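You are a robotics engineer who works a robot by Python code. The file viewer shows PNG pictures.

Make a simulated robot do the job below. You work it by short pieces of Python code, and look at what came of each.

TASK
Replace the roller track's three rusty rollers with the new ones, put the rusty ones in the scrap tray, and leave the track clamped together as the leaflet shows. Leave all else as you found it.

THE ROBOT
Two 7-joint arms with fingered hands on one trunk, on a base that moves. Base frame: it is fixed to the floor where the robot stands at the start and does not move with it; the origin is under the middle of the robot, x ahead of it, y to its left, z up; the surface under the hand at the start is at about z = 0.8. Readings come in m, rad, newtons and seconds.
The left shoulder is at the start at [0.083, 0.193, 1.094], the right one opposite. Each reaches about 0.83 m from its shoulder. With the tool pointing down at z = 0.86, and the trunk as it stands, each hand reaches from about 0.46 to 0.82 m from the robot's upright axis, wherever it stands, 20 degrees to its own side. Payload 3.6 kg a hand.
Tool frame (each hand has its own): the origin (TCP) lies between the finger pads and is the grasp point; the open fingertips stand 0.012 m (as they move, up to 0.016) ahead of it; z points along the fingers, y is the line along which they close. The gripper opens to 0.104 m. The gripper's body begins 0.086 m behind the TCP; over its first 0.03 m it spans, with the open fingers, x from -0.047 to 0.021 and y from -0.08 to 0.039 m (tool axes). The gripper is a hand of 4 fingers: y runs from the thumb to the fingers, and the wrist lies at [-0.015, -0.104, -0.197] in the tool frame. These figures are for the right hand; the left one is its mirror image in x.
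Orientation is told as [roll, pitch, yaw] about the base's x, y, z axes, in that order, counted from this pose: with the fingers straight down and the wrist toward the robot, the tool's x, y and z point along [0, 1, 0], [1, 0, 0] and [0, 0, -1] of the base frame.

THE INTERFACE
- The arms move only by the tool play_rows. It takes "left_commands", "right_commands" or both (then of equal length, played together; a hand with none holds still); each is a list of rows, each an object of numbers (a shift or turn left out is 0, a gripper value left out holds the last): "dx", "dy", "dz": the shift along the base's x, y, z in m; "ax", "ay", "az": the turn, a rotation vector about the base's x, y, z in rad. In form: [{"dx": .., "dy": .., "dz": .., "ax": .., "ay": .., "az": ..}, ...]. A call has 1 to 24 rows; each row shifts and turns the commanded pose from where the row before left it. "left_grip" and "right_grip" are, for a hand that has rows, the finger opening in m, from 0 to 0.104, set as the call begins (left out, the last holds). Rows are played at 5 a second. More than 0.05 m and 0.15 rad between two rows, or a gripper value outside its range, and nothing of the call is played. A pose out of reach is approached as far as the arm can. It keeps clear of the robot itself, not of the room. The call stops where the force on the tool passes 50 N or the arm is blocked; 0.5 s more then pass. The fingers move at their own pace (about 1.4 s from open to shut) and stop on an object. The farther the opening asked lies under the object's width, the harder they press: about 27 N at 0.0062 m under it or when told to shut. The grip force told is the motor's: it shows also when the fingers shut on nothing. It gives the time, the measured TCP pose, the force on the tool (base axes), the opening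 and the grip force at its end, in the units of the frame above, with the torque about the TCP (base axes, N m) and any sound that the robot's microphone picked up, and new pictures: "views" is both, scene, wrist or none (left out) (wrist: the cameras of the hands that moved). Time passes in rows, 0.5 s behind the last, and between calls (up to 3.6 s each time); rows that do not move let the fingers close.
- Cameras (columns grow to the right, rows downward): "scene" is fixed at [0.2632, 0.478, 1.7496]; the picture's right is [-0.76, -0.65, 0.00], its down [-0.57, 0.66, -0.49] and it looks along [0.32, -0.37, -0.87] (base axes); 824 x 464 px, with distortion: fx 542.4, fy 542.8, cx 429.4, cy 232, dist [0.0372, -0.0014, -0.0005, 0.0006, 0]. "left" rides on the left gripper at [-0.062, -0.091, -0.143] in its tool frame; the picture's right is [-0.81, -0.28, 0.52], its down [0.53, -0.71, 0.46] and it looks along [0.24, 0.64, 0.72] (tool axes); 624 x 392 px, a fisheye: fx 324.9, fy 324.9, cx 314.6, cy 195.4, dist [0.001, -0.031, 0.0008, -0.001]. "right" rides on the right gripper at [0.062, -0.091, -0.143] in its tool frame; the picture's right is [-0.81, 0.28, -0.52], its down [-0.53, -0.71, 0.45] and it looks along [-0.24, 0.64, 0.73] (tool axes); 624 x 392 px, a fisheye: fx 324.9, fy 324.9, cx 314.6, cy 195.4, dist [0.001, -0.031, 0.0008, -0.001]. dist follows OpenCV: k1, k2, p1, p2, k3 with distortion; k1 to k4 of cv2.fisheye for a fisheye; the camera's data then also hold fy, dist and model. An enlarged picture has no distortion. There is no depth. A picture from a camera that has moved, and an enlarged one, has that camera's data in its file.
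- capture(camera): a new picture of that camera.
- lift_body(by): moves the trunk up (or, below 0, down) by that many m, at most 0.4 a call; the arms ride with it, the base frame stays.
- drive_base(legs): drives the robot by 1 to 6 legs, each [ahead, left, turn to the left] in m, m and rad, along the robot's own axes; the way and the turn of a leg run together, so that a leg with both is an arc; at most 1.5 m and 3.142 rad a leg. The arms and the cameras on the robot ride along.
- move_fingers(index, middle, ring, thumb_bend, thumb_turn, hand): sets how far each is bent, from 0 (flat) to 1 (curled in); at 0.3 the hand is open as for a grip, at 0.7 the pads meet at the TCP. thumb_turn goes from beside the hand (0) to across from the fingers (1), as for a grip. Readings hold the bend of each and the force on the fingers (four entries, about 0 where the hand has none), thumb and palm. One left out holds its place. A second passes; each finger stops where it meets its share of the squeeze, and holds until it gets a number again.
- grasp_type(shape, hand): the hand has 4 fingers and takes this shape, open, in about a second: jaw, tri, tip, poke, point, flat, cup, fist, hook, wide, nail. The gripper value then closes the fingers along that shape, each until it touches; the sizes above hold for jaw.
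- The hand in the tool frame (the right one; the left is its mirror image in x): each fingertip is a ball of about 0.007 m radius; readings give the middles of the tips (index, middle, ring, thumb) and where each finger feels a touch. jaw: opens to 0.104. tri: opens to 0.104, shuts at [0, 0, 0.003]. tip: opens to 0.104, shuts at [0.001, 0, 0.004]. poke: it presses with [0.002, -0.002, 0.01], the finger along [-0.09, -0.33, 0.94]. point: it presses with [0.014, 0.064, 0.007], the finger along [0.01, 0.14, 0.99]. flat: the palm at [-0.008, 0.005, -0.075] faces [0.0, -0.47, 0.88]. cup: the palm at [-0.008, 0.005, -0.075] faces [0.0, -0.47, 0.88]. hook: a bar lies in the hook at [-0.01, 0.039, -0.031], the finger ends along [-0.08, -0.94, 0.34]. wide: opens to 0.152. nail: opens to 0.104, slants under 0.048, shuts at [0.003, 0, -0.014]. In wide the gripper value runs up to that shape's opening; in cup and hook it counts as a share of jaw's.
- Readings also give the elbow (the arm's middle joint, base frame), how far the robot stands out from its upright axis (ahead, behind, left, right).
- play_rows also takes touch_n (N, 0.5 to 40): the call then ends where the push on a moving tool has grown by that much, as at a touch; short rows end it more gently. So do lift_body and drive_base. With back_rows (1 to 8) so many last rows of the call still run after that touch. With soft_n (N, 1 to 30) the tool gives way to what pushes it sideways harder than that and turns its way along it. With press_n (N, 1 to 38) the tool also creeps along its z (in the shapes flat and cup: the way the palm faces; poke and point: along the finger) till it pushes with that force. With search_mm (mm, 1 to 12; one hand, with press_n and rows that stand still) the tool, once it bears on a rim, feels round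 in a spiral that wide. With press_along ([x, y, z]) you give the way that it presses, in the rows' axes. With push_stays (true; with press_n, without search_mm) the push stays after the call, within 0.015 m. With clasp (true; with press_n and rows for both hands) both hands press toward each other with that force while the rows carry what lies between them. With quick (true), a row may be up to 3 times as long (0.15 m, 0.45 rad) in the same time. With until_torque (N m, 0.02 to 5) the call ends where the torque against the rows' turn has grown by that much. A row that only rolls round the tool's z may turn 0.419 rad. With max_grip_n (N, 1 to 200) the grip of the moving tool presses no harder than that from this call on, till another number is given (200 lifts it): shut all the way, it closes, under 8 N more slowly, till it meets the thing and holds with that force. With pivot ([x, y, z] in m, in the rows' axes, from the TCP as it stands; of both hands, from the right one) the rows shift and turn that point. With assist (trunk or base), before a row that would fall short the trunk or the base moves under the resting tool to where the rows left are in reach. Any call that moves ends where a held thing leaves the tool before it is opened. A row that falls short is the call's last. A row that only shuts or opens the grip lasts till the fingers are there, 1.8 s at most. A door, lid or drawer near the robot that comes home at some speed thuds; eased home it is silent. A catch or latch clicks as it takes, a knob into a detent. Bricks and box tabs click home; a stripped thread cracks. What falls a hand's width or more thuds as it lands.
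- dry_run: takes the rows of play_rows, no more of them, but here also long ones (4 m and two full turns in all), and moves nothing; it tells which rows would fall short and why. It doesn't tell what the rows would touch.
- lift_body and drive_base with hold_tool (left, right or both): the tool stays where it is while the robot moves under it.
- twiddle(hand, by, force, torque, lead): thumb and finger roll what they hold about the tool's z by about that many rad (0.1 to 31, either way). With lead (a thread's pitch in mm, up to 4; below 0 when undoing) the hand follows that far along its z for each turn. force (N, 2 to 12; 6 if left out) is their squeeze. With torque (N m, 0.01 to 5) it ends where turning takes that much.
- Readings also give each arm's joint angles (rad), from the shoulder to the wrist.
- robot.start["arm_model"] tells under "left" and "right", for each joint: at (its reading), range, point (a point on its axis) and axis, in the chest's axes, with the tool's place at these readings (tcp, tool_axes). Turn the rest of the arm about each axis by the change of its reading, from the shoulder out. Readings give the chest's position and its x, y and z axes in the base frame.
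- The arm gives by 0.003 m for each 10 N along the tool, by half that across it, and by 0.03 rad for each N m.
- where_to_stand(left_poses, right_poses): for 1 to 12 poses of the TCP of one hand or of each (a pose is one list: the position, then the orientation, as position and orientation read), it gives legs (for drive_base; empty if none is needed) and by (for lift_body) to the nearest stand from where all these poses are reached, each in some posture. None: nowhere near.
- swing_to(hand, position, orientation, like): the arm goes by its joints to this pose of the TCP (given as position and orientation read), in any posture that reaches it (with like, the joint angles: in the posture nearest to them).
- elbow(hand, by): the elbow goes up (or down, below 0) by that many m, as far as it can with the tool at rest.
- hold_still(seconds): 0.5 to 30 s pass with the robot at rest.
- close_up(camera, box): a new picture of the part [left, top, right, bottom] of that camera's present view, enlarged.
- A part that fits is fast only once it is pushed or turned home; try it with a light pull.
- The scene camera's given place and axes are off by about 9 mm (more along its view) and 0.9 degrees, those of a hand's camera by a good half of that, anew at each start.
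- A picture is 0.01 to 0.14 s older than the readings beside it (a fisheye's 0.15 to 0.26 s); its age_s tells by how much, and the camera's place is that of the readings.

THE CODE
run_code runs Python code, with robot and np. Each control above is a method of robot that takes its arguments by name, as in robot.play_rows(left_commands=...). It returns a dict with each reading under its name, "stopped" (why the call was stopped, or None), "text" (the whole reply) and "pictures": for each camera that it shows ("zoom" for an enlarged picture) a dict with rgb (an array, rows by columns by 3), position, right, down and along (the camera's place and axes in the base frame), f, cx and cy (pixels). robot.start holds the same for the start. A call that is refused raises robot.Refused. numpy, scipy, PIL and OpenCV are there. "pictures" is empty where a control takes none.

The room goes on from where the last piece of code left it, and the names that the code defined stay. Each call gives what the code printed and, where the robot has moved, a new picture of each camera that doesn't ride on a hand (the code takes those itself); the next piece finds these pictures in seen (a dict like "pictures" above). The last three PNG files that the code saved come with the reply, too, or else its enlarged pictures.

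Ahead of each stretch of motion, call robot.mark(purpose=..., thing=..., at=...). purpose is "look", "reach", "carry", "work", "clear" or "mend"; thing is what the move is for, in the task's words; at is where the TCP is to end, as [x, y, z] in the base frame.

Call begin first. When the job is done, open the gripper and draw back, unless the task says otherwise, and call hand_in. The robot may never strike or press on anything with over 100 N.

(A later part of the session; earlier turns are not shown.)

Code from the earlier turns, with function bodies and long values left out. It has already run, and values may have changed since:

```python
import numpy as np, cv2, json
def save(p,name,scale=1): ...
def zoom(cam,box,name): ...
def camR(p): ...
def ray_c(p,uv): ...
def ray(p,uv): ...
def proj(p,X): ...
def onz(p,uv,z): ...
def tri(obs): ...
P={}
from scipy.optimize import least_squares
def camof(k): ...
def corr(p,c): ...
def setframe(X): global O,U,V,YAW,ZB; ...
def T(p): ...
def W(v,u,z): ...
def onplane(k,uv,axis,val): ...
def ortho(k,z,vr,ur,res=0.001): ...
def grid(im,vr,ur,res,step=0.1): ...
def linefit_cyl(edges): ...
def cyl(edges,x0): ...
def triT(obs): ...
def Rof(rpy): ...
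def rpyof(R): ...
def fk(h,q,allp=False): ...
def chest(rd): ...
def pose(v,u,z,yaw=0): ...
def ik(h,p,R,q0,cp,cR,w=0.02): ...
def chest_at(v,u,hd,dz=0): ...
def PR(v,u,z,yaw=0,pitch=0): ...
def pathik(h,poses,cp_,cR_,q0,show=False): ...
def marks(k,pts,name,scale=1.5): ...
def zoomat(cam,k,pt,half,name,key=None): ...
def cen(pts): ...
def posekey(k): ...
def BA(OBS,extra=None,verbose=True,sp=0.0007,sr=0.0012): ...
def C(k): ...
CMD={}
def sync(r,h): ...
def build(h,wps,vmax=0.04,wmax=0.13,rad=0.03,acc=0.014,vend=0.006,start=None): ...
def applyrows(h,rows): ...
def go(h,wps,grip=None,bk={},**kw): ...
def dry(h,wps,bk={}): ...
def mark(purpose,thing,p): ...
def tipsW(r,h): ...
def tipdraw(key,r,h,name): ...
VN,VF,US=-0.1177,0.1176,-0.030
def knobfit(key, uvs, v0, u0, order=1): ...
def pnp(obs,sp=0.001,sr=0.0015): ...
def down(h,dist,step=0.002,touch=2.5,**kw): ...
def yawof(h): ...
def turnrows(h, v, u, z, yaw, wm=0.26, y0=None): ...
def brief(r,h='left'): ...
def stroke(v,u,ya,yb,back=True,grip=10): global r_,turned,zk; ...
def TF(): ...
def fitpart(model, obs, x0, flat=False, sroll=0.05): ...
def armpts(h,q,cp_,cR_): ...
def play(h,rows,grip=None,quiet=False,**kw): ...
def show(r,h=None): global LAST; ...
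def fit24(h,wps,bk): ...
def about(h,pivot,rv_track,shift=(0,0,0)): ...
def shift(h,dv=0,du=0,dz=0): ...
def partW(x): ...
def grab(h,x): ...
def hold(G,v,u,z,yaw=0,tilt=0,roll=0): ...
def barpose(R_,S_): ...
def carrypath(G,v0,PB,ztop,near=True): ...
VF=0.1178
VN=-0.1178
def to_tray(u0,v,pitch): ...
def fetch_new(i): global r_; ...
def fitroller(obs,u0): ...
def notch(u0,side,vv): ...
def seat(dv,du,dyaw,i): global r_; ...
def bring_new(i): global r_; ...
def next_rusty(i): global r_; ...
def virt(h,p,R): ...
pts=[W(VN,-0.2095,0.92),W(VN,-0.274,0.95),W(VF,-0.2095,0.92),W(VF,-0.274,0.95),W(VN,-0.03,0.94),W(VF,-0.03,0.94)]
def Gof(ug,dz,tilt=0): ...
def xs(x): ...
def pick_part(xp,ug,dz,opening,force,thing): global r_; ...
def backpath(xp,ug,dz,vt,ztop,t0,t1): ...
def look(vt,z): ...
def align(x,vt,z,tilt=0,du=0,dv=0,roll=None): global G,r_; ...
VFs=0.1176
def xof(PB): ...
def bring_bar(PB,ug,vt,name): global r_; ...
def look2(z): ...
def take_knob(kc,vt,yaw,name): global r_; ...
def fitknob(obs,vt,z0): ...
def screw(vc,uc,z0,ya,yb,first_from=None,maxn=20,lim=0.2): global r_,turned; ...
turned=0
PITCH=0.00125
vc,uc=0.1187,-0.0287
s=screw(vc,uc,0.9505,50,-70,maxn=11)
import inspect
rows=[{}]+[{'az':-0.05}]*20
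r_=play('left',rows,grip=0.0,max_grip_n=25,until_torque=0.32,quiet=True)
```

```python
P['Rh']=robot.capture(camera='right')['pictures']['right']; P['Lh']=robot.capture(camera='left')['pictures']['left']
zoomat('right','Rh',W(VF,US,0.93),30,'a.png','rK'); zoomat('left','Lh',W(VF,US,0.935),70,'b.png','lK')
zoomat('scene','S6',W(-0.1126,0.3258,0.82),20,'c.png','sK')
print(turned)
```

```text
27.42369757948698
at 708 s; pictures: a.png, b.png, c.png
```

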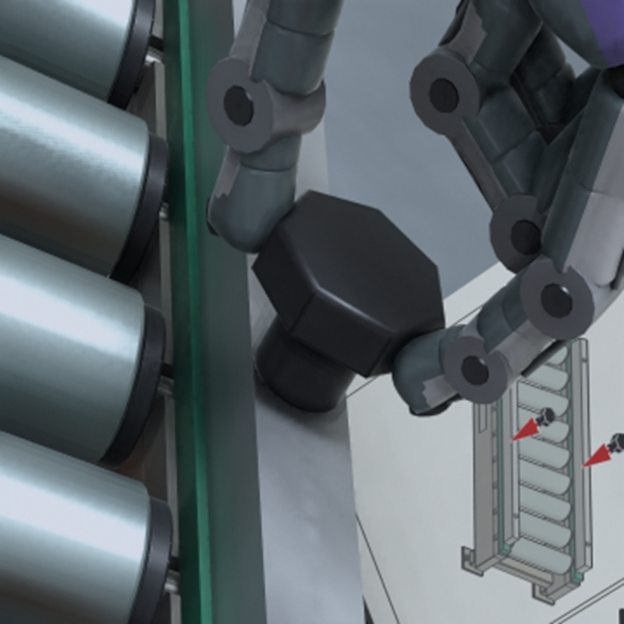

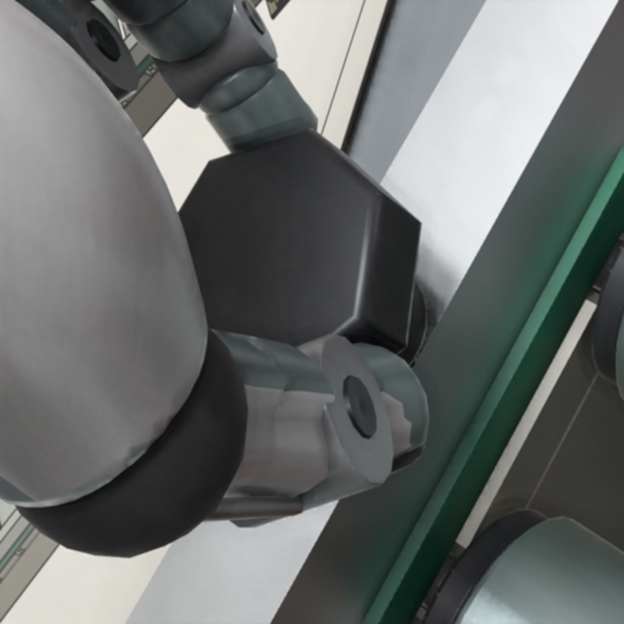

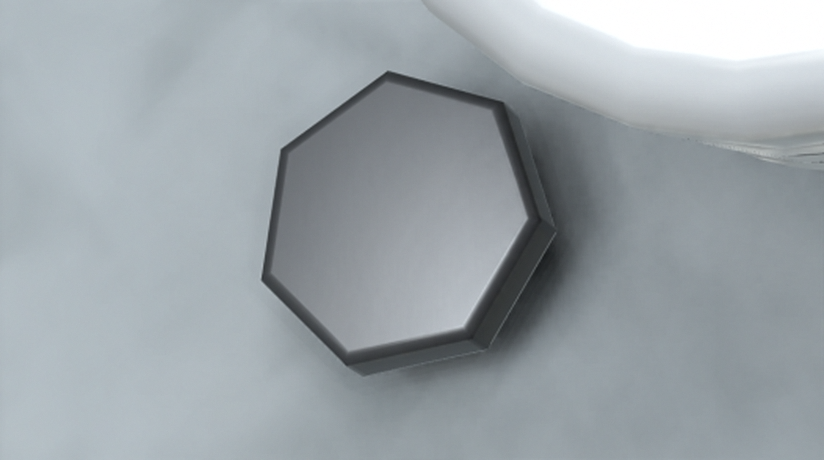

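```python
vs=[(389,71),(503,103),(541,219),(474,338),(347,364),(262,278),(282,149)]
pts=np.array([onplane('sK',uv,2,0.8314) for uv in vs]); print(pts)
c=pts.mean(0); print(c, np.linalg.norm(pts[:,:2]-c[:2],axis=1), np.degrees(np.arctan2(pts[:,1]-c[1],pts[:,0]-c[0])).round(1))
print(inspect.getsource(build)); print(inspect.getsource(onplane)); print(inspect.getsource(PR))
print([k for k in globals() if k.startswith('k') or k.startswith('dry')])
```

```text
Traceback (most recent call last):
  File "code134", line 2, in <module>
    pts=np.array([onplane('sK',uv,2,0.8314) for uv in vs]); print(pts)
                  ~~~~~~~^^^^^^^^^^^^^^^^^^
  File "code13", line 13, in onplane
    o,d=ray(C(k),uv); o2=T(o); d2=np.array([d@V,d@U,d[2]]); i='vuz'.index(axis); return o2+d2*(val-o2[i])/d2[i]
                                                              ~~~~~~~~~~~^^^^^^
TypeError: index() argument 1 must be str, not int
at 708 s; pictures: none, as the robot has not moved
```

```python
pts=np.array([onplane('sK',uv,'z',0.8314) for uv in vs]); print(pts)
c=pts.mean(0); print(c, np.linalg.norm(pts[:,:2]-c[:2],axis=1), np.degrees(np.arctan2(pts[:,1]-c[1],pts[:,0]-c[0])).round(1))
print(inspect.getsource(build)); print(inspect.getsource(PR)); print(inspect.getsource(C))
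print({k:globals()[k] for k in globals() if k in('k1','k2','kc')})
```

```text
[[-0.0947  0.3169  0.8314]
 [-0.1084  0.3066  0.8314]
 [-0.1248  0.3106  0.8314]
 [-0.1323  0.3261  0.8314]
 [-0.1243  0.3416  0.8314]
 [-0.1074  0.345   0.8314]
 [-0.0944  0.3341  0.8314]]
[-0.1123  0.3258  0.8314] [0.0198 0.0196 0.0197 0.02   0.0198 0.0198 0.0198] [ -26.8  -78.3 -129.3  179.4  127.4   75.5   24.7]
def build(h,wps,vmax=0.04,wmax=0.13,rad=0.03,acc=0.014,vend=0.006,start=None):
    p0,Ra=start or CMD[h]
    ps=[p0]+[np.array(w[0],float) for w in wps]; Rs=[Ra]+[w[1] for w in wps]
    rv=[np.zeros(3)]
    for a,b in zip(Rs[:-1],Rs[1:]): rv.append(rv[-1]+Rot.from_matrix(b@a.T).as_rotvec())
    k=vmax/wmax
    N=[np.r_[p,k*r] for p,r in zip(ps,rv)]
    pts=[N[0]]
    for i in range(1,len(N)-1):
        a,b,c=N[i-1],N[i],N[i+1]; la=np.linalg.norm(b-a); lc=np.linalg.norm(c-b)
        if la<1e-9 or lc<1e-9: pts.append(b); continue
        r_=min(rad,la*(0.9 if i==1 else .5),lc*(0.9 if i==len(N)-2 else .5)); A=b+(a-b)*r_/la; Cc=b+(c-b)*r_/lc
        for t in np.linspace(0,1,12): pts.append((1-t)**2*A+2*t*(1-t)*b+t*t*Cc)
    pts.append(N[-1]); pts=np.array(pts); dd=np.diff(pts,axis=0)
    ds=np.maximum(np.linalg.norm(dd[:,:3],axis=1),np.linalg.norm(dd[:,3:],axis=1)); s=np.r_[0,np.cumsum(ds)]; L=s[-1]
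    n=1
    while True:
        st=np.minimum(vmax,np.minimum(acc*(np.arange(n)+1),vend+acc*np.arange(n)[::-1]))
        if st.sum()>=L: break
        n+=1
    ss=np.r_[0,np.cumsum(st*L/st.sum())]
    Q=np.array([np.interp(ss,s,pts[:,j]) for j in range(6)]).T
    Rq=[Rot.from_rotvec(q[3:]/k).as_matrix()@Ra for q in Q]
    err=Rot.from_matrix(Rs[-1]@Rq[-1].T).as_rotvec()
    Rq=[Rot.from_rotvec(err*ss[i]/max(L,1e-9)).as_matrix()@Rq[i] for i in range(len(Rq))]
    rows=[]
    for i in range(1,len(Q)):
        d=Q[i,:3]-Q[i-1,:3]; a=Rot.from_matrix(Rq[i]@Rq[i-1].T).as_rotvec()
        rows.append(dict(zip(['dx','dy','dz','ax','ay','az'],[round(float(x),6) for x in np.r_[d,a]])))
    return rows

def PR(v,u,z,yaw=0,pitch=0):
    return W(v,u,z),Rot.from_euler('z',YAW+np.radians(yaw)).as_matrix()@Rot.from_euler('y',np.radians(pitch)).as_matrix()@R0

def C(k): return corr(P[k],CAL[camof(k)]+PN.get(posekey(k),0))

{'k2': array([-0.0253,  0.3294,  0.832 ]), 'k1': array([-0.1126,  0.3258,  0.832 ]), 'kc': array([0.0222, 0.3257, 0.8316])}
at 708 s; pictures: none, as the robot has not moved
```

```python
kn=c.copy()
mark('clear','far clamp knob',W(0.1168,-0.031,0.98))
p=T(CMD['left'][0]); y=yawof('left')
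r_=play('left',[{}],grip=0.054,quiet=True); brief(r_)
mark('reach','near clamp knob',W(kn[0],kn[1],0.8305))
wps=[PR(p[0],p[1],0.995,y),PR(kn[0],kn[1],0.975,12),PR(kn[0],kn[1],0.864,12)]
bk=fit24('left',wps,dict(vmax=0.036,wmax=0.12,acc=0.008,rad=0.03,vend=0.003))
rows=build('left',wps,**bk); print(len(rows),bk)
print(robot.dry_run(left_commands=rows)['text'][:400])
r_=play('left',rows)
P['Lh']=robot.capture(camera='left')['pictures']['left']
zoomat('left','Lh',W(kn[0],kn[1],0.835),70,'a.png','lK'); zoomat('scene',None,W(kn[0],kn[1],0.85),60,'b.png')
```

```text
t 710.1 [ 0.1159 -0.0313  0.9446] [ -0.3   0.1 -34.1] F [-0. -1. -1.] Tz -0.01 w 0.0546 gf 0.1  
20 {'vmax': 0.036, 'wmax': 0.12, 'acc': 0.008, 'rad': 0.03, 'vend': 0.003}
every row is in reach
left fingertips at the last pose, as now bent (base frame): [[0.557, 0.529, 0.859], [0.519, 0.538, 0.911], [0.516, 0.554, 0.919], [0.488, 0.529, 0.86]]
t 714.6 left [-0.1092  0.3255  0.8634] rpy [ 0.   -0.11 10.89] F [ 0.5  0.4 -0.1] Tq [ 0.   -0.01 -0.01] w 0.0541 ff [0.0, 0.1, 0.0, 0.0, 0.0] touch None
   cmd [-0.1123  0.3258  0.864 ] rows 20
at 715 s; pictures: scene, a.png, b.png
```

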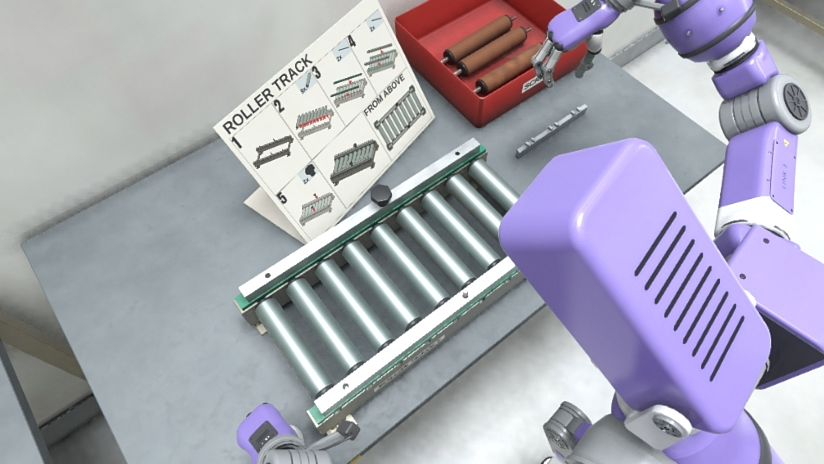

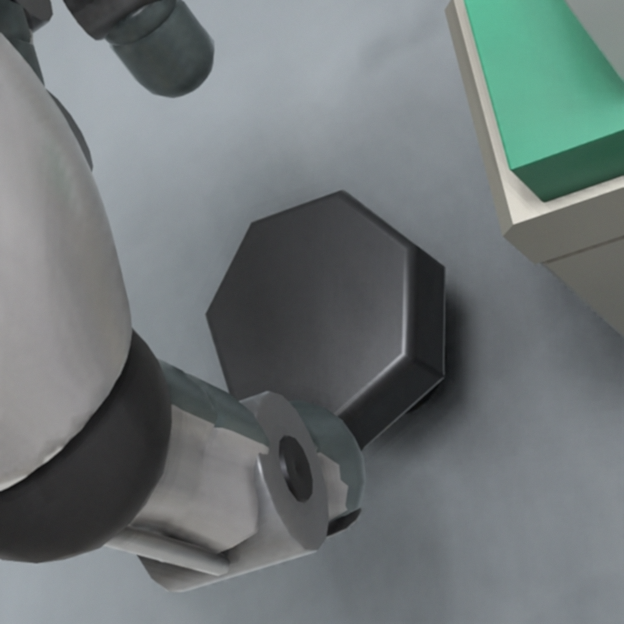

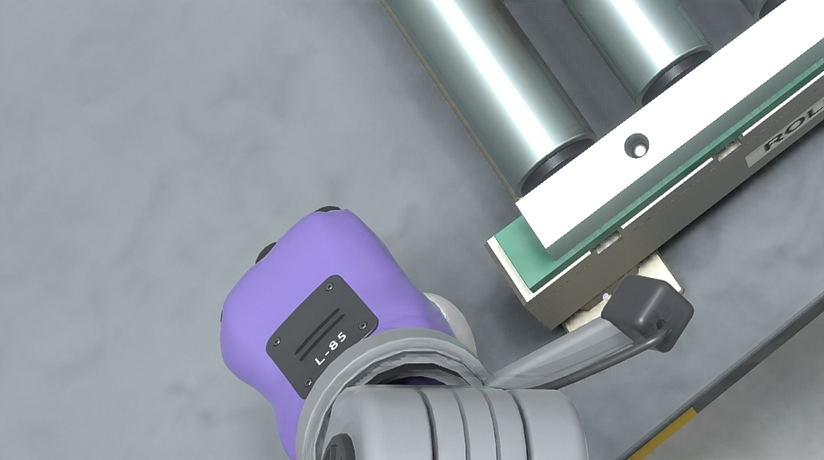

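```python
P['Lh']=robot.capture(camera='left')['pictures']['left']
zoomat('left','Lh',W(kn[0],kn[1],0.835),70,'a.png','lK')
print(P['Lh']['position'], P['lK']['position'])
vs=[(342,191),(410,246),(406,355),(207,315),(251,223)]
pts=np.array([onplane('lK',uv,'z',0.8314) for uv in vs]); print(pts)
s=least_squares(lambda x: np.linalg.norm(pts[:,:2]-x[:2],axis=1)-x[2],[kn[0],kn[1],0.02]); print(s.x,s.fun)
```

```text
[0.4317 0.4649 1.0062] [0.4317 0.4649 1.0062]
[[-0.0966  0.318   0.8314]
 [-0.1095  0.3085  0.8314]
 [-0.1255  0.3126  0.8314]
 [-0.1093  0.3454  0.8314]
 [-0.0963  0.3351  0.8314]]
[-0.1132  0.3269  0.0188] [ 0.0001 -0.     -0.      0.     -0.0001]
at 715 s; pictures: a.png
```

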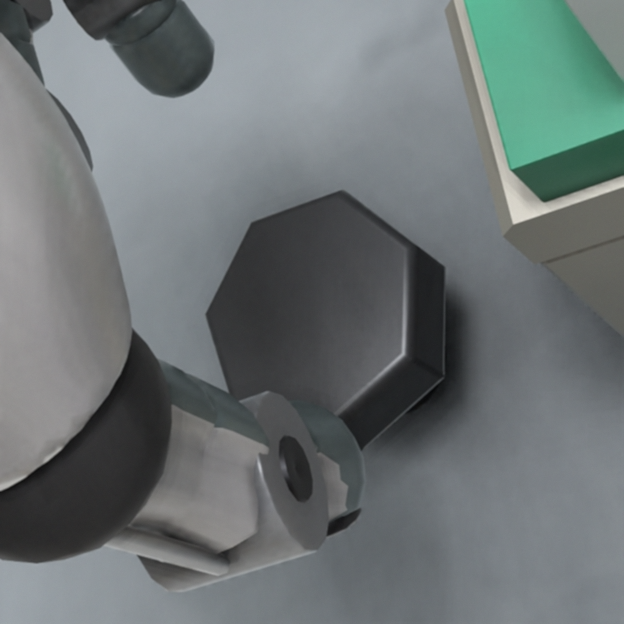

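```python
pc=P['Lh']; Rc=np.array([pc['right'],pc['down'],pc['along']]).T
Rt=np.array([[-0.81,-0.28,0.52],[0.53,-0.71,0.46],[0.24,0.64,0.72]]).T
u_,s_,v_=np.linalg.svd(Rt); Rt=u_@v_
Rtool=Rc@Rt.T; print(T(np.array(pc['position'])-Rtool@np.array([-0.062,-0.091,-0.143])), T(np.array(pc['position'])-CMD['left'][1]@np.array([-0.062,-0.091,-0.143])))
print(r_['text'])
```

```text
[-0.1109  0.3247  0.8633] [-0.1122  0.3258  0.8632]
clock: 714.6
left_position: [0.5243, 0.5279, 0.8634]
left_orientation: [0.0, -0.002, 0.001]
left_force: [0.6, 0.3, -0.1]
left_wrist_torque: [0.0, -0.01, -0.01]
left_gripper_width: 0.0541
left_grip_force: 0.1
left_shape: tip
left_bend: [0.49, 0.93, 0.95, 0.49, 1.0]
left_finger forces: [0.0, 0.1, 0.0, 0.0, 0.0, 0.0]
left_fingertips: [[-0.0001, 0.0348, 0.0033], [0.0087, -0.004, -0.047], [0.0257, -0.0074, -0.0551], [0.0, -0.0356, 0.0029]]
left_joint angles: [1.963, 1.503, -1.527, 2.236, 0.983, -1.023, 0.904]
left_elbow: [0.1865, 0.7164, 1.0901]
right_position: [0.5444, -0.1944, 1.0698]
right_orientation: [0.002, -0.001, 0.948]
right_force: [0.0, -1.0, 0.2]
right_wrist_torque: [0.03, -0.01, -0.06]
right_gripper_width: 0.0423
right_grip_force: 0.1
right_shape: tri
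right_bend: [0.54, 0.54, 0.95, 0.53, 1.0]
right_finger forces: [0.1, 0.1, 0.1, 0.1, 0.0, 0.1]
right_fingertips: [[0.0092, 0.0275, 0.0038], [-0.0094, 0.028, 0.0038], [-0.0255, -0.0069, -0.0553], [0.0, -0.0288, 0.0025]]
right_joint angles: [2.171, 1.286, -1.028, 1.374, 1.946, -1.677, -0.724]
right_elbow: [0.2495, -0.2703, 1.1175]
left joints allow a turn about the tool's z of: [3.665, -2.094]
trunk travel left (down, up): [-0.329, 0.207]
robot x, y, heading: [0.0534, 0.2117, -0.004]
stands out: [0.545, 0.278, 0.568, 0.589]
chest position: [0.1219, 0.2128, 1.1098]
chest axes: [[0.8411, 0.0004, -0.5409], [-0.0005, 1.0, 0.0], [0.5409, 0.0002, 0.8411]]
at 715 s; pictures: none, as the robot has not moved
```

```python
kc=np.array([-0.1124,0.3262])
r_=go('left',[PR(kc[0],kc[1],0.846,12)],bk=dict(vmax=0.008,acc=0.004,vend=0.005),quiet=True); brief(r_)
r_=down('left',0.0155,0.004,2.5); assert not r_['stopped']
r_=play('left',[{},{}],grip=0.0,max_grip_n=15); assert r_['left_gripper_width']>0.025
mark('carry','near clamp knob',W(VN,US,0.951))
p=T(CMD['left'][0]); yaw=60
wps=[PR(p[0],p[1],0.99,12),PR(VN,US,0.995,yaw),PR(VN,US,0.976,yaw)]
bk=fit24('left',wps,dict(vmax=0.034,wmax=0.13,acc=0.006,rad=0.04,vend=0.003))
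rows=build('left',wps,**bk); d=robot.dry_run(left_commands=rows)['text']; print(len(rows),d[:200]); assert 'every row' in d
r_=play('left',rows,quiet=True); brief(r_)
r_=go('left',[PR(VN,US,0.965,yaw)],bk=dict(vmax=0.005,acc=0.004,vend=0.003))
P['Lh']=robot.capture(camera='left')['pictures']['left']; P['Rh']=robot.capture(camera='right')['pictures']['right']
zoomat('left','Lh',W(VN,US,0.945),62,'a.png','lK'); zoomat('right','Rh',W(VN,US,0.94),24,'b.png','rK')
```

```text
t 715.6 [-0.1107  0.3262  0.8443] [ 0.   0.  10.8] F [0.1 0.  0. ] Tz 0.04 w 0.0541 gf 0.2  
t 716.9 left [-0.112   0.3248  0.8291] rpy [ 0.   -0.11 10.83] F [0.3 0.3 0.4] Tq [-0.01 -0.    0.  ] w 0.0541 ff [0.1, 0.1, 0.0, 0.0, 0.1] touch None
   cmd [-0.1124  0.3262  0.8305] rows 4
t 718.4 left [-0.112   0.3249  0.8292] rpy [ 0.   -0.11 10.89] F [ 0.1 -0.   0.2] Tq [-0.02  0.06  0.01] w 0.0348 ff [14.1, 0.0, 0.1, 0.1, 14.2] touch [[-0.0003, 0.0185, 0.004], None, None, [-0.0018, -0.0213, 0.0034]]
   cmd [-0.1124  0.3262  0.8305] rows 2
21 every row is in reach
left fingertips at the last pose, as now bent (base frame): [[0.466, 0.196, 0.971], [0.441, 0.184, 1.026], [0.427, 0.192, 1.035], [0.433, 0.161, 0.972]]
t 723.0 [-0.1166 -0.028   0.9737] [-0.2  0.1 58.9] F [ 0.1 -0.3  0.9] Tz -0.03 w 0.0327 gf 14.8  
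t 723.9 left [-0.1152 -0.0292  0.9632] rpy [-0.17  0.06 58.79] F [-0.   0.1 -0.6] Tq [-0.02  0.03  0.01] w 0.0327 ff [13.8, 0.0, 0.0, 0.1, 14.0] touch [[0.0, 0.0187, 0.0034], None, None, [-0.0006, -0.0198, 0.0032]]
   cmd [-0.1178 -0.03    0.965 ] rows 3
at 724 s; pictures: scene, a.png, b.png
```

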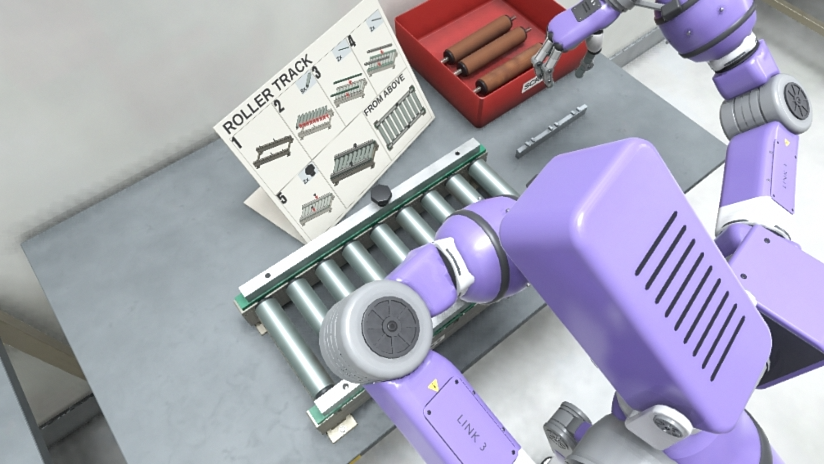

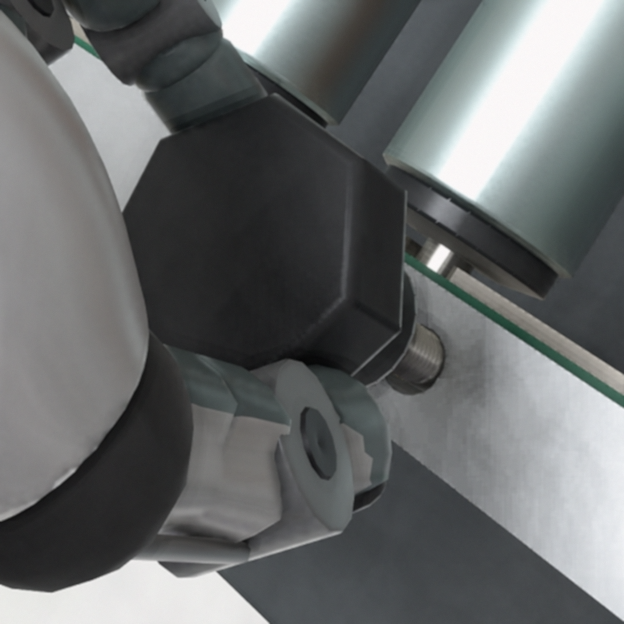

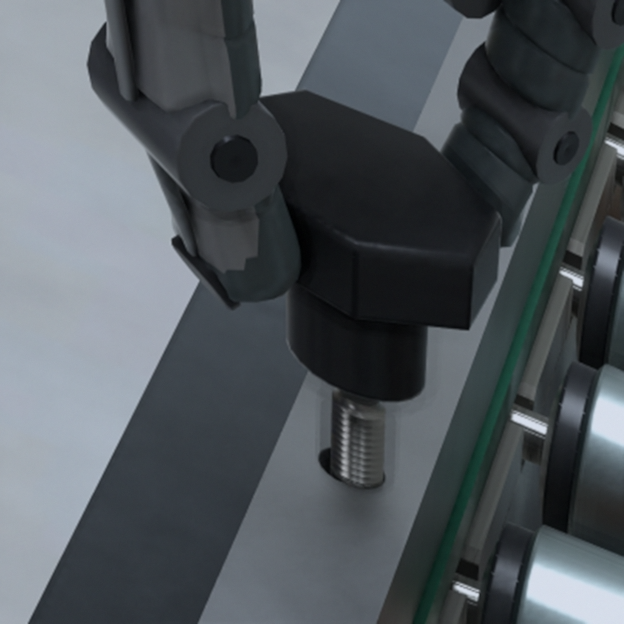

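```python
from PIL import Image
for k,n in (('lK','a.png'),('rK','b.png')):
    a=P[k]['rgb'].astype(float)/255; a=np.clip(a*1.8,0,1)**0.6
    Image.fromarray((a*255).astype('uint8')).resize((1248,1248),Image.BICUBIC).save(n)
print(proj(C('lK'),W(VN,US,ZB))*2, proj(C('rK'),W(VN,US,ZB))*2, proj(C('rK'),W(VN,US,0.931))*2)
```

```text
[[809.5945 704.8841]] [[703.0528 933.0188]] [[707.3805 781.0459]]
at 724 s; pictures: a.png, b.png
```

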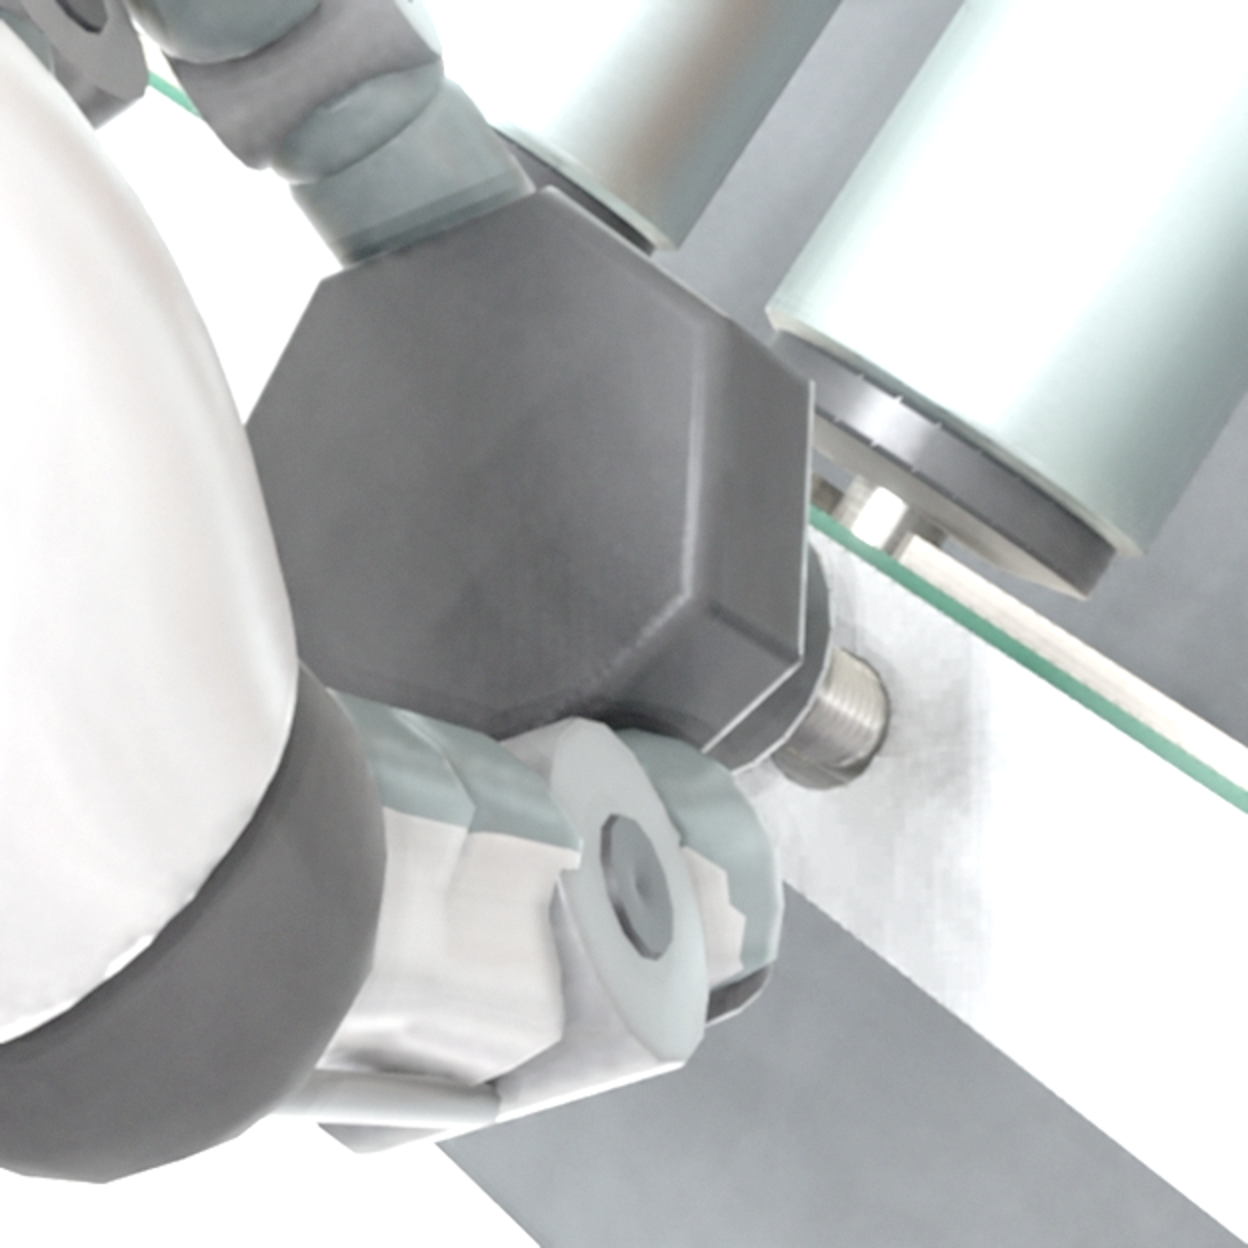

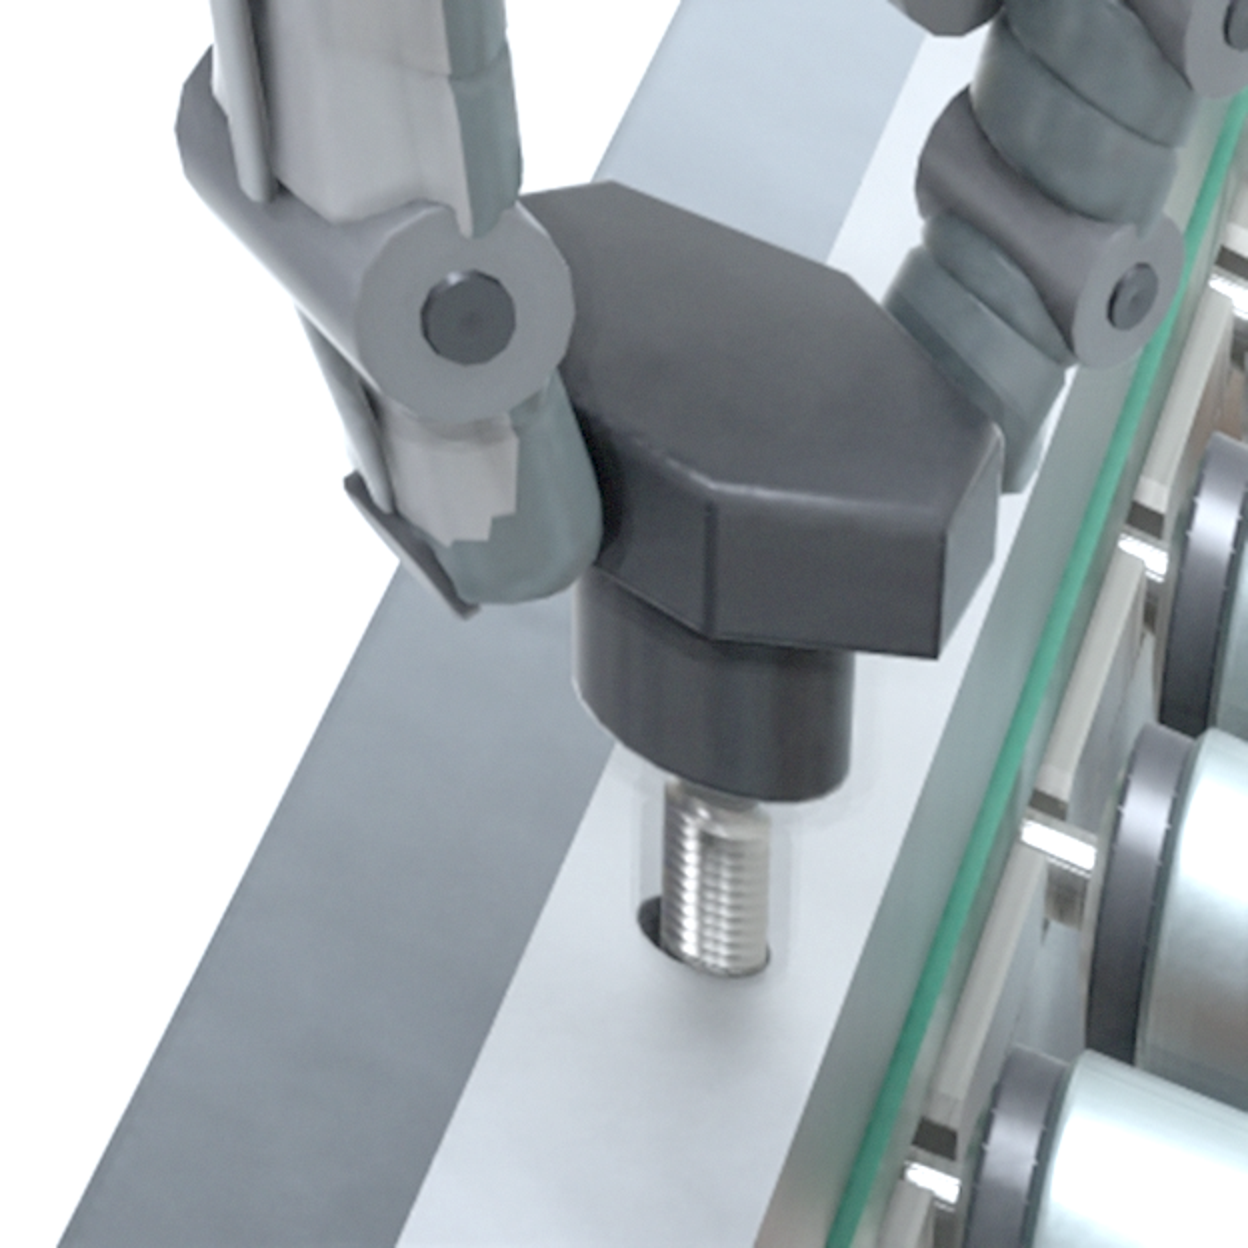

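```python
h=lambda x,y:(x/2-0.25,y/2-0.25)
pnp([('lK',h(831,714),W(VN,US,ZB))]); pnp([('rK',h(714,940),W(VN,US,ZB))])
obs=[('lK',h(*p),'t') for p in [(548,187),(322,280),(712,322),(700,598)]]+[('lK',h(*p),'b') for p in [(812,383),(802,660)]]+[('lK',h(*p),'n') for p in [(830,610),(800,722),(760,762)]]
obs+=[('rK',h(*p),'t') for p in [(610,182),(848,274),(1000,428),(945,508),(712,492)]]+[('rK',h(*p),'b') for p in [(938,657),(710,637),(994,560)]]+[('rK',h(*p),'n') for p in [(580,690),(640,762),(720,795),(790,801),(846,775)]]
x,nb=fitknob(obs,VN,0.967)
print('offset',np.array([VN,US])-nb[:2])
```

```text
pnp [-0.0013 -0.0005  0.0003  0.0003 -0.0006  0.0001] max res mm 0.05551555995983448
pnp [-0.0004 -0.0002 -0.0003  0.0003 -0.0005 -0.0001] max res mm 0.01585412133246148
top [-0.1181 -0.0311  0.9693] tilt [-2.1 -0.8] neck bottom [-0.1177 -0.0322  0.9382] res [0.2 0.2 0.6 0.6 0.3 0.5 0.2 0.1 0.  0.8 1.  0.4 1.3 0.2 0.5 1.  0.3 0.4 0.6 0.3 0.  0.3]
offset [-0.0001  0.0022]
at 724 s; pictures: none, as the robot has not moved
```

```python
r_=go('left',[PR(VN-0.0001,US+0.002,0.963,60)],bk=dict(vmax=0.002,acc=0.002,vend=0.002),quiet=True); brief(r_)
r_=down('left',0.018,0.0015,2.5)
P['Rh']=robot.capture(camera='right')['pictures']['right']
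p=zoomat('right','Rh',W(VN,US,0.94),24,'b.png','rK')
a=np.clip(P['rK']['rgb'].astype(float)/255*1.8,0,1)**0.6
Image.fromarray((a*255).astype('uint8')).resize((1248,1248),Image.BICUBIC).save('b.png')
```

```text
t 724.6 [-0.1163 -0.0276  0.9625] [-0.2  0.1 58.8] F [-0.4 -0.6  0.1] Tz -0.01 w 0.0327 gf 14.7  
t 727.0 left [-0.1157 -0.0282  0.9495] rpy [-0.17  0.11 58.79] F [ 2.6 -2.6 -1.6] Tq [ 0.03  0.01 -0.01] w 0.032 ff [13.8, 0.0, 0.0, 0.1, 13.9] touch [[-0.0002, 0.0179, 0.0034], None, None, [-0.0009, -0.0219, 0.0038]]
   STOP: stopped in row 10 (left hand): the force on the tool changed by as much as was asked; the commanded pose now l
   cmd [-0.1179 -0.028   0.9495] rows 12
at 727 s; pictures: scene, b.png
```

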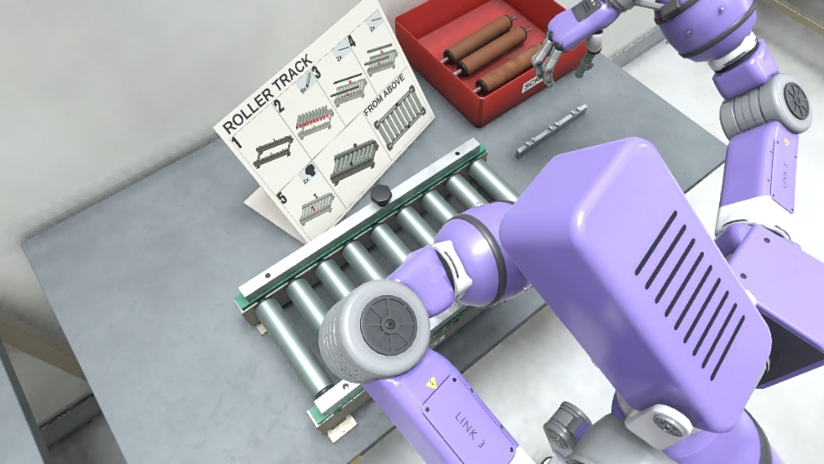

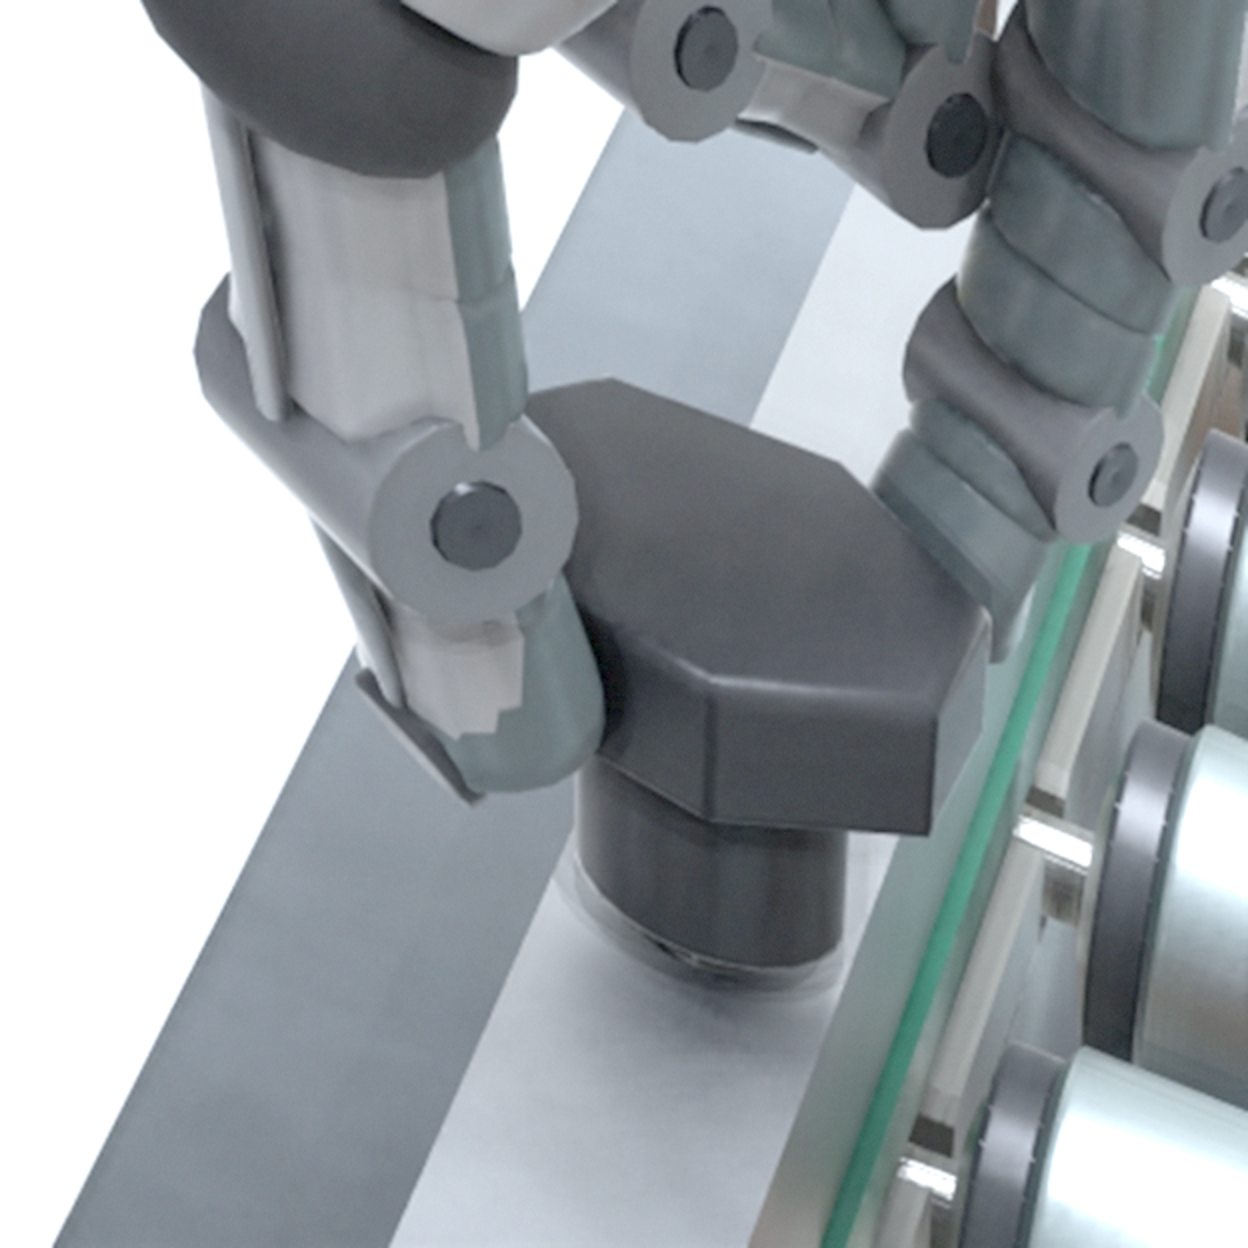

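```python
mark('work','near clamp knob',W(-0.1172,-0.029,0.9445))
rows=turnrows('left',-0.1172,-0.029,0.948,-150,y0=60); d=robot.dry_run(left_commands=rows)['text']; print(len(rows),d[:300]); assert 'every row' in d
turned=0
print(screw(-0.1172,-0.029,0.9495,60,-150,first_from=60,maxn=1))
print(r_['left_joint angles'], r_['left_elbow'], r_['left_touch'])
P['Rh']=robot.capture(camera='right')['pictures']['right']
p=zoomat('right','Rh',W(VN,US,0.94),24,'b.png','rK')
```

```text
17 every row is in reach
left fingertips at the last pose, as now bent (base frame): [[0.43, 0.174, 0.944], [0.456, 0.173, 1.006], [0.463, 0.159, 1.013], [0.475, 0.19, 0.945]]
t 730.9 [-0.1166 -0.0284  0.9499] [   0.    -0.1 -151. ] F [-3.2 -0.1  1.9] Tz 0.07 w 0.0336 gf 12.1  
False
[2.194, 0.29, -1.485, 1.567, 2.269, -1.634, -1.487] [0.4448, 0.4665, 1.1169] [[-0.0008, 0.0199, 0.0043], None, None, [-0.0002, -0.0191, 0.003]]
at 731 s; pictures: scene, b.png
```

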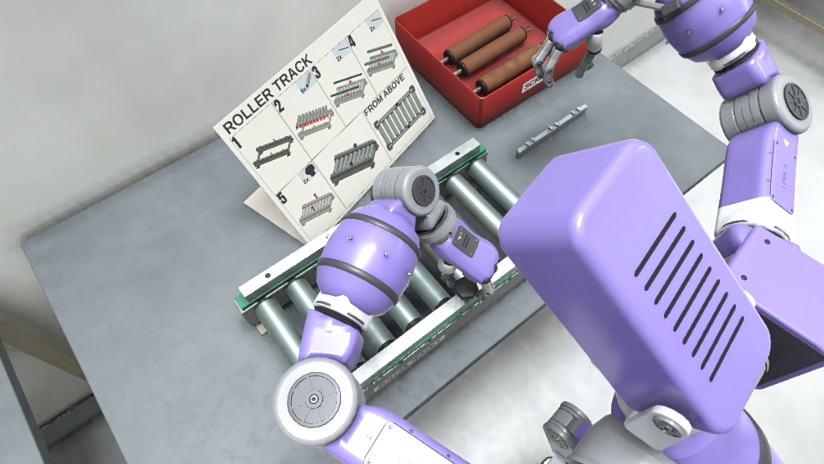

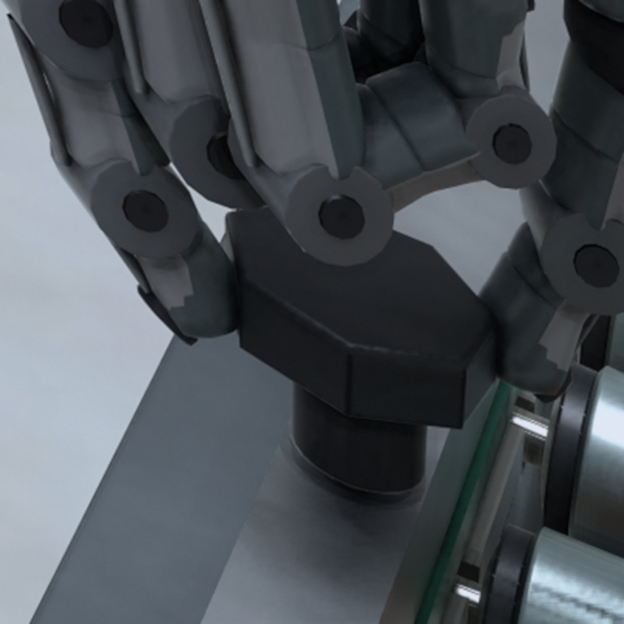

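```python
ya=-150+4*360/7
r_=play('left',[{}]+turnrows('left',-0.1175,-0.029,0.950-PITCH*turned/6.283,ya,wm=0.33,y0=-150),grip=0.052,quiet=True); brief(r_); assert not r_['stopped']
res=screw(-0.1175,-0.029,0.950,ya,-150,maxn=4); print(res,turned)
P['Rh']=robot.capture(camera='right')['pictures']['right']
p=zoomat('right','Rh',W(VN,US,0.94),24,'b.png','rK')
```

```text
t 735.6 [-0.1158 -0.0285  0.9493] [ 0.1  0.  54.7] F [-0.9 -0.4 -0.9] Tz -0.02 w 0.0523 gf 0.0  
t 740.5 [-0.1178 -0.028   0.9492] [   0.1   -0.3 -151. ] F [-3.9  1.8  1.3] Tz 0.07 w 0.0342 gf 11.8  
t 749.9 [-0.1166 -0.03    0.949 ] [   0.3   -0.5 -150.7] F [-3.6  0.6  2. ] Tz 0.04 w 0.0307 gf 12.4  
t 759.6 [-0.1167 -0.0283  0.9479] [   0.     0.  -151.1] F [-4.5  1.4  4.6] Tz 0.03 w 0.0339 gf 11.6  
t 769.8 [-0.117  -0.0276  0.9461] [   0.5    0.1 -150.9] F [-2.   0.   2.3] Tz 0.06 w 0.0343 gf 11.7  
False 18.026757845598574
at 770 s; pictures: scene, b.png
```

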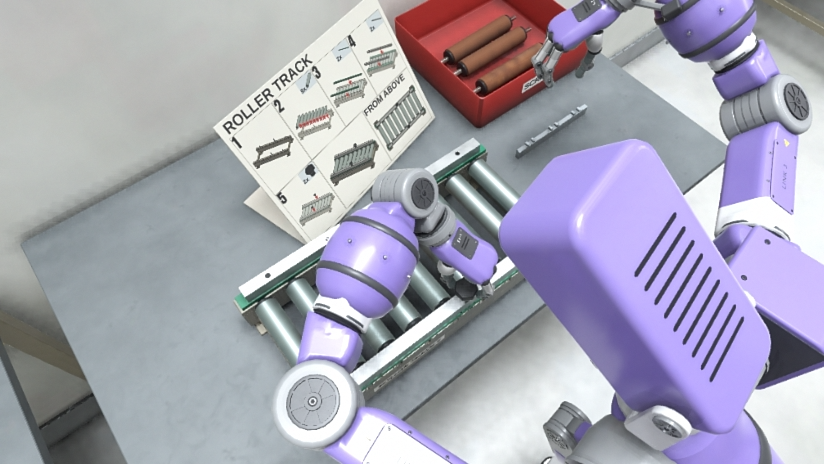

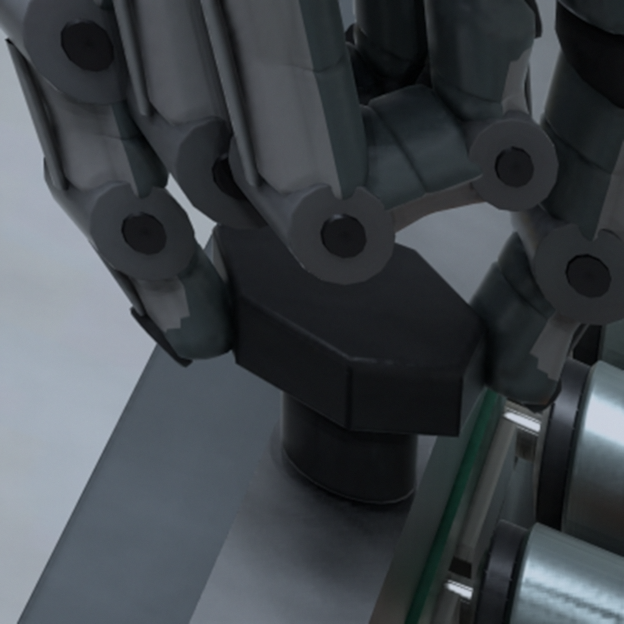

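```python
r_=play('left',[{}]+turnrows('left',-0.118,-0.029,0.950-PITCH*turned/6.283,ya,wm=0.33,y0=-150),grip=0.052,quiet=True); brief(r_); assert not r_['stopped']
res=screw(-0.118,-0.029,0.950,ya,-150,maxn=4); print(res,turned,yawof('left'))
P['Rh']=robot.capture(camera='right')['pictures']['right']
p=zoomat('right','Rh',W(VN,US,0.94),24,'b.png','rK')
```

```text
t 774.2 [-0.1163 -0.0297  0.9453] [-0.2 -0.1 54.9] F [0.4 0.1 0.4] Tz 0.01 w 0.0515 gf 0.0  
t 779.1 [-0.1175 -0.0286  0.9427] [   0.4    0.1 -150.9] F [-2.8  0.5  0.5] Tz 0.03 w 0.0345 gf 11.9  
t 788.4 [-0.1177 -0.0295  0.9426] [   0.2   -0.1 -151.4] F [-3.8 -0.4  3.8] Tz 0.04 w 0.034 gf 11.9  
t 797.2 [-0.1164 -0.0292  0.9422] [  0.   -0.5 -57.5] F [-2.  -1.1  2.2] Tz 0.23 w 0.0329 gf 11.8 stopped in row 11 (left hand): the torque grew by the amount asked; the commanded pose is now the measured one 
True 27.183901252692078 -57.522812479647655
at 797 s; pictures: scene, b.png
```

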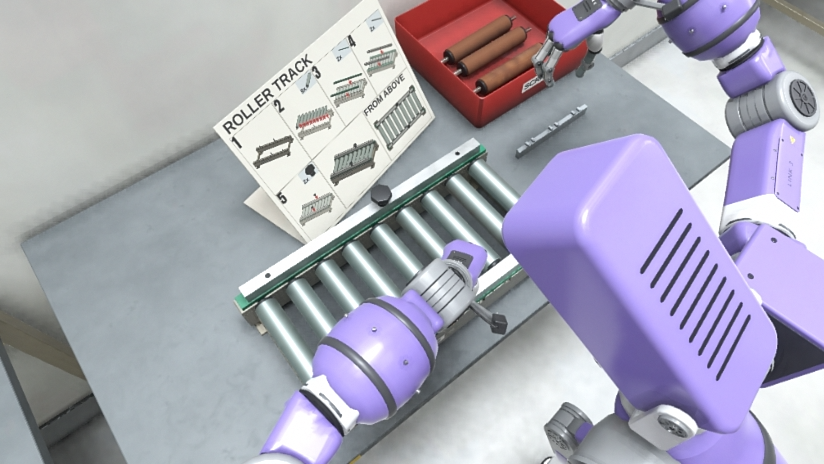

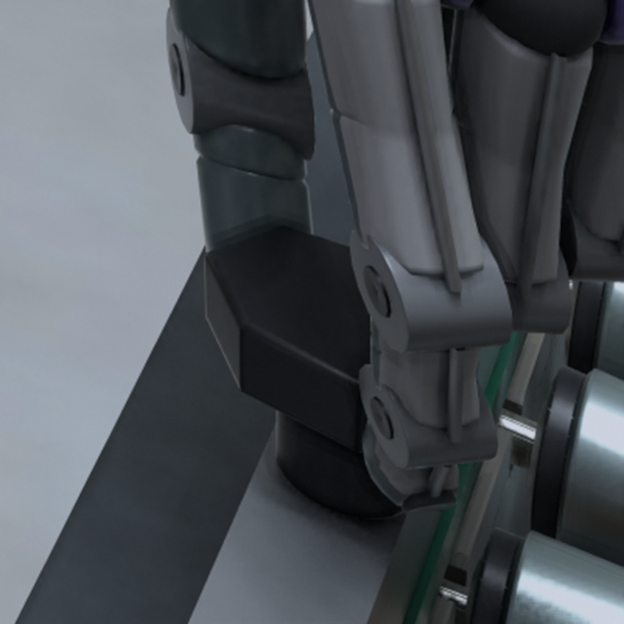

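```python
P['rK0']=P['rK']
rows=[{}]+[{'az':-0.05}]*22
r_=play('left',rows,grip=0.0,max_grip_n=25,until_torque=0.27,quiet=True); brief(r_); print(yawof('left'), r_['left_touch'])
P['Rh']=robot.capture(camera='right')['pictures']['right']; P['Lh']=robot.capture(camera='left')['pictures']['left']
p=zoomat('right','Rh',W(VN,US,0.94),24,'b.png','rK'); p=zoomat('left','Lh',W(VN,US,0.935),70,'a.png','lK')
```

```text
t 803.6 [-0.1195 -0.0285  0.943 ] [ -0.2  -0.4 -97.7] F [-2.6  0.5  0.4] Tz 0.5 w 0.0301 gf 25.0 stopped in row 16 (left hand): the torque grew by the amount asked; the commanded pose is now the measured one 
-97.68715391831836 [[-0.0008, 0.0195, 0.0043], None, None, [0.0001, -0.0199, 0.0031]]
at 804 s; pictures: scene, b.png, a.png
```

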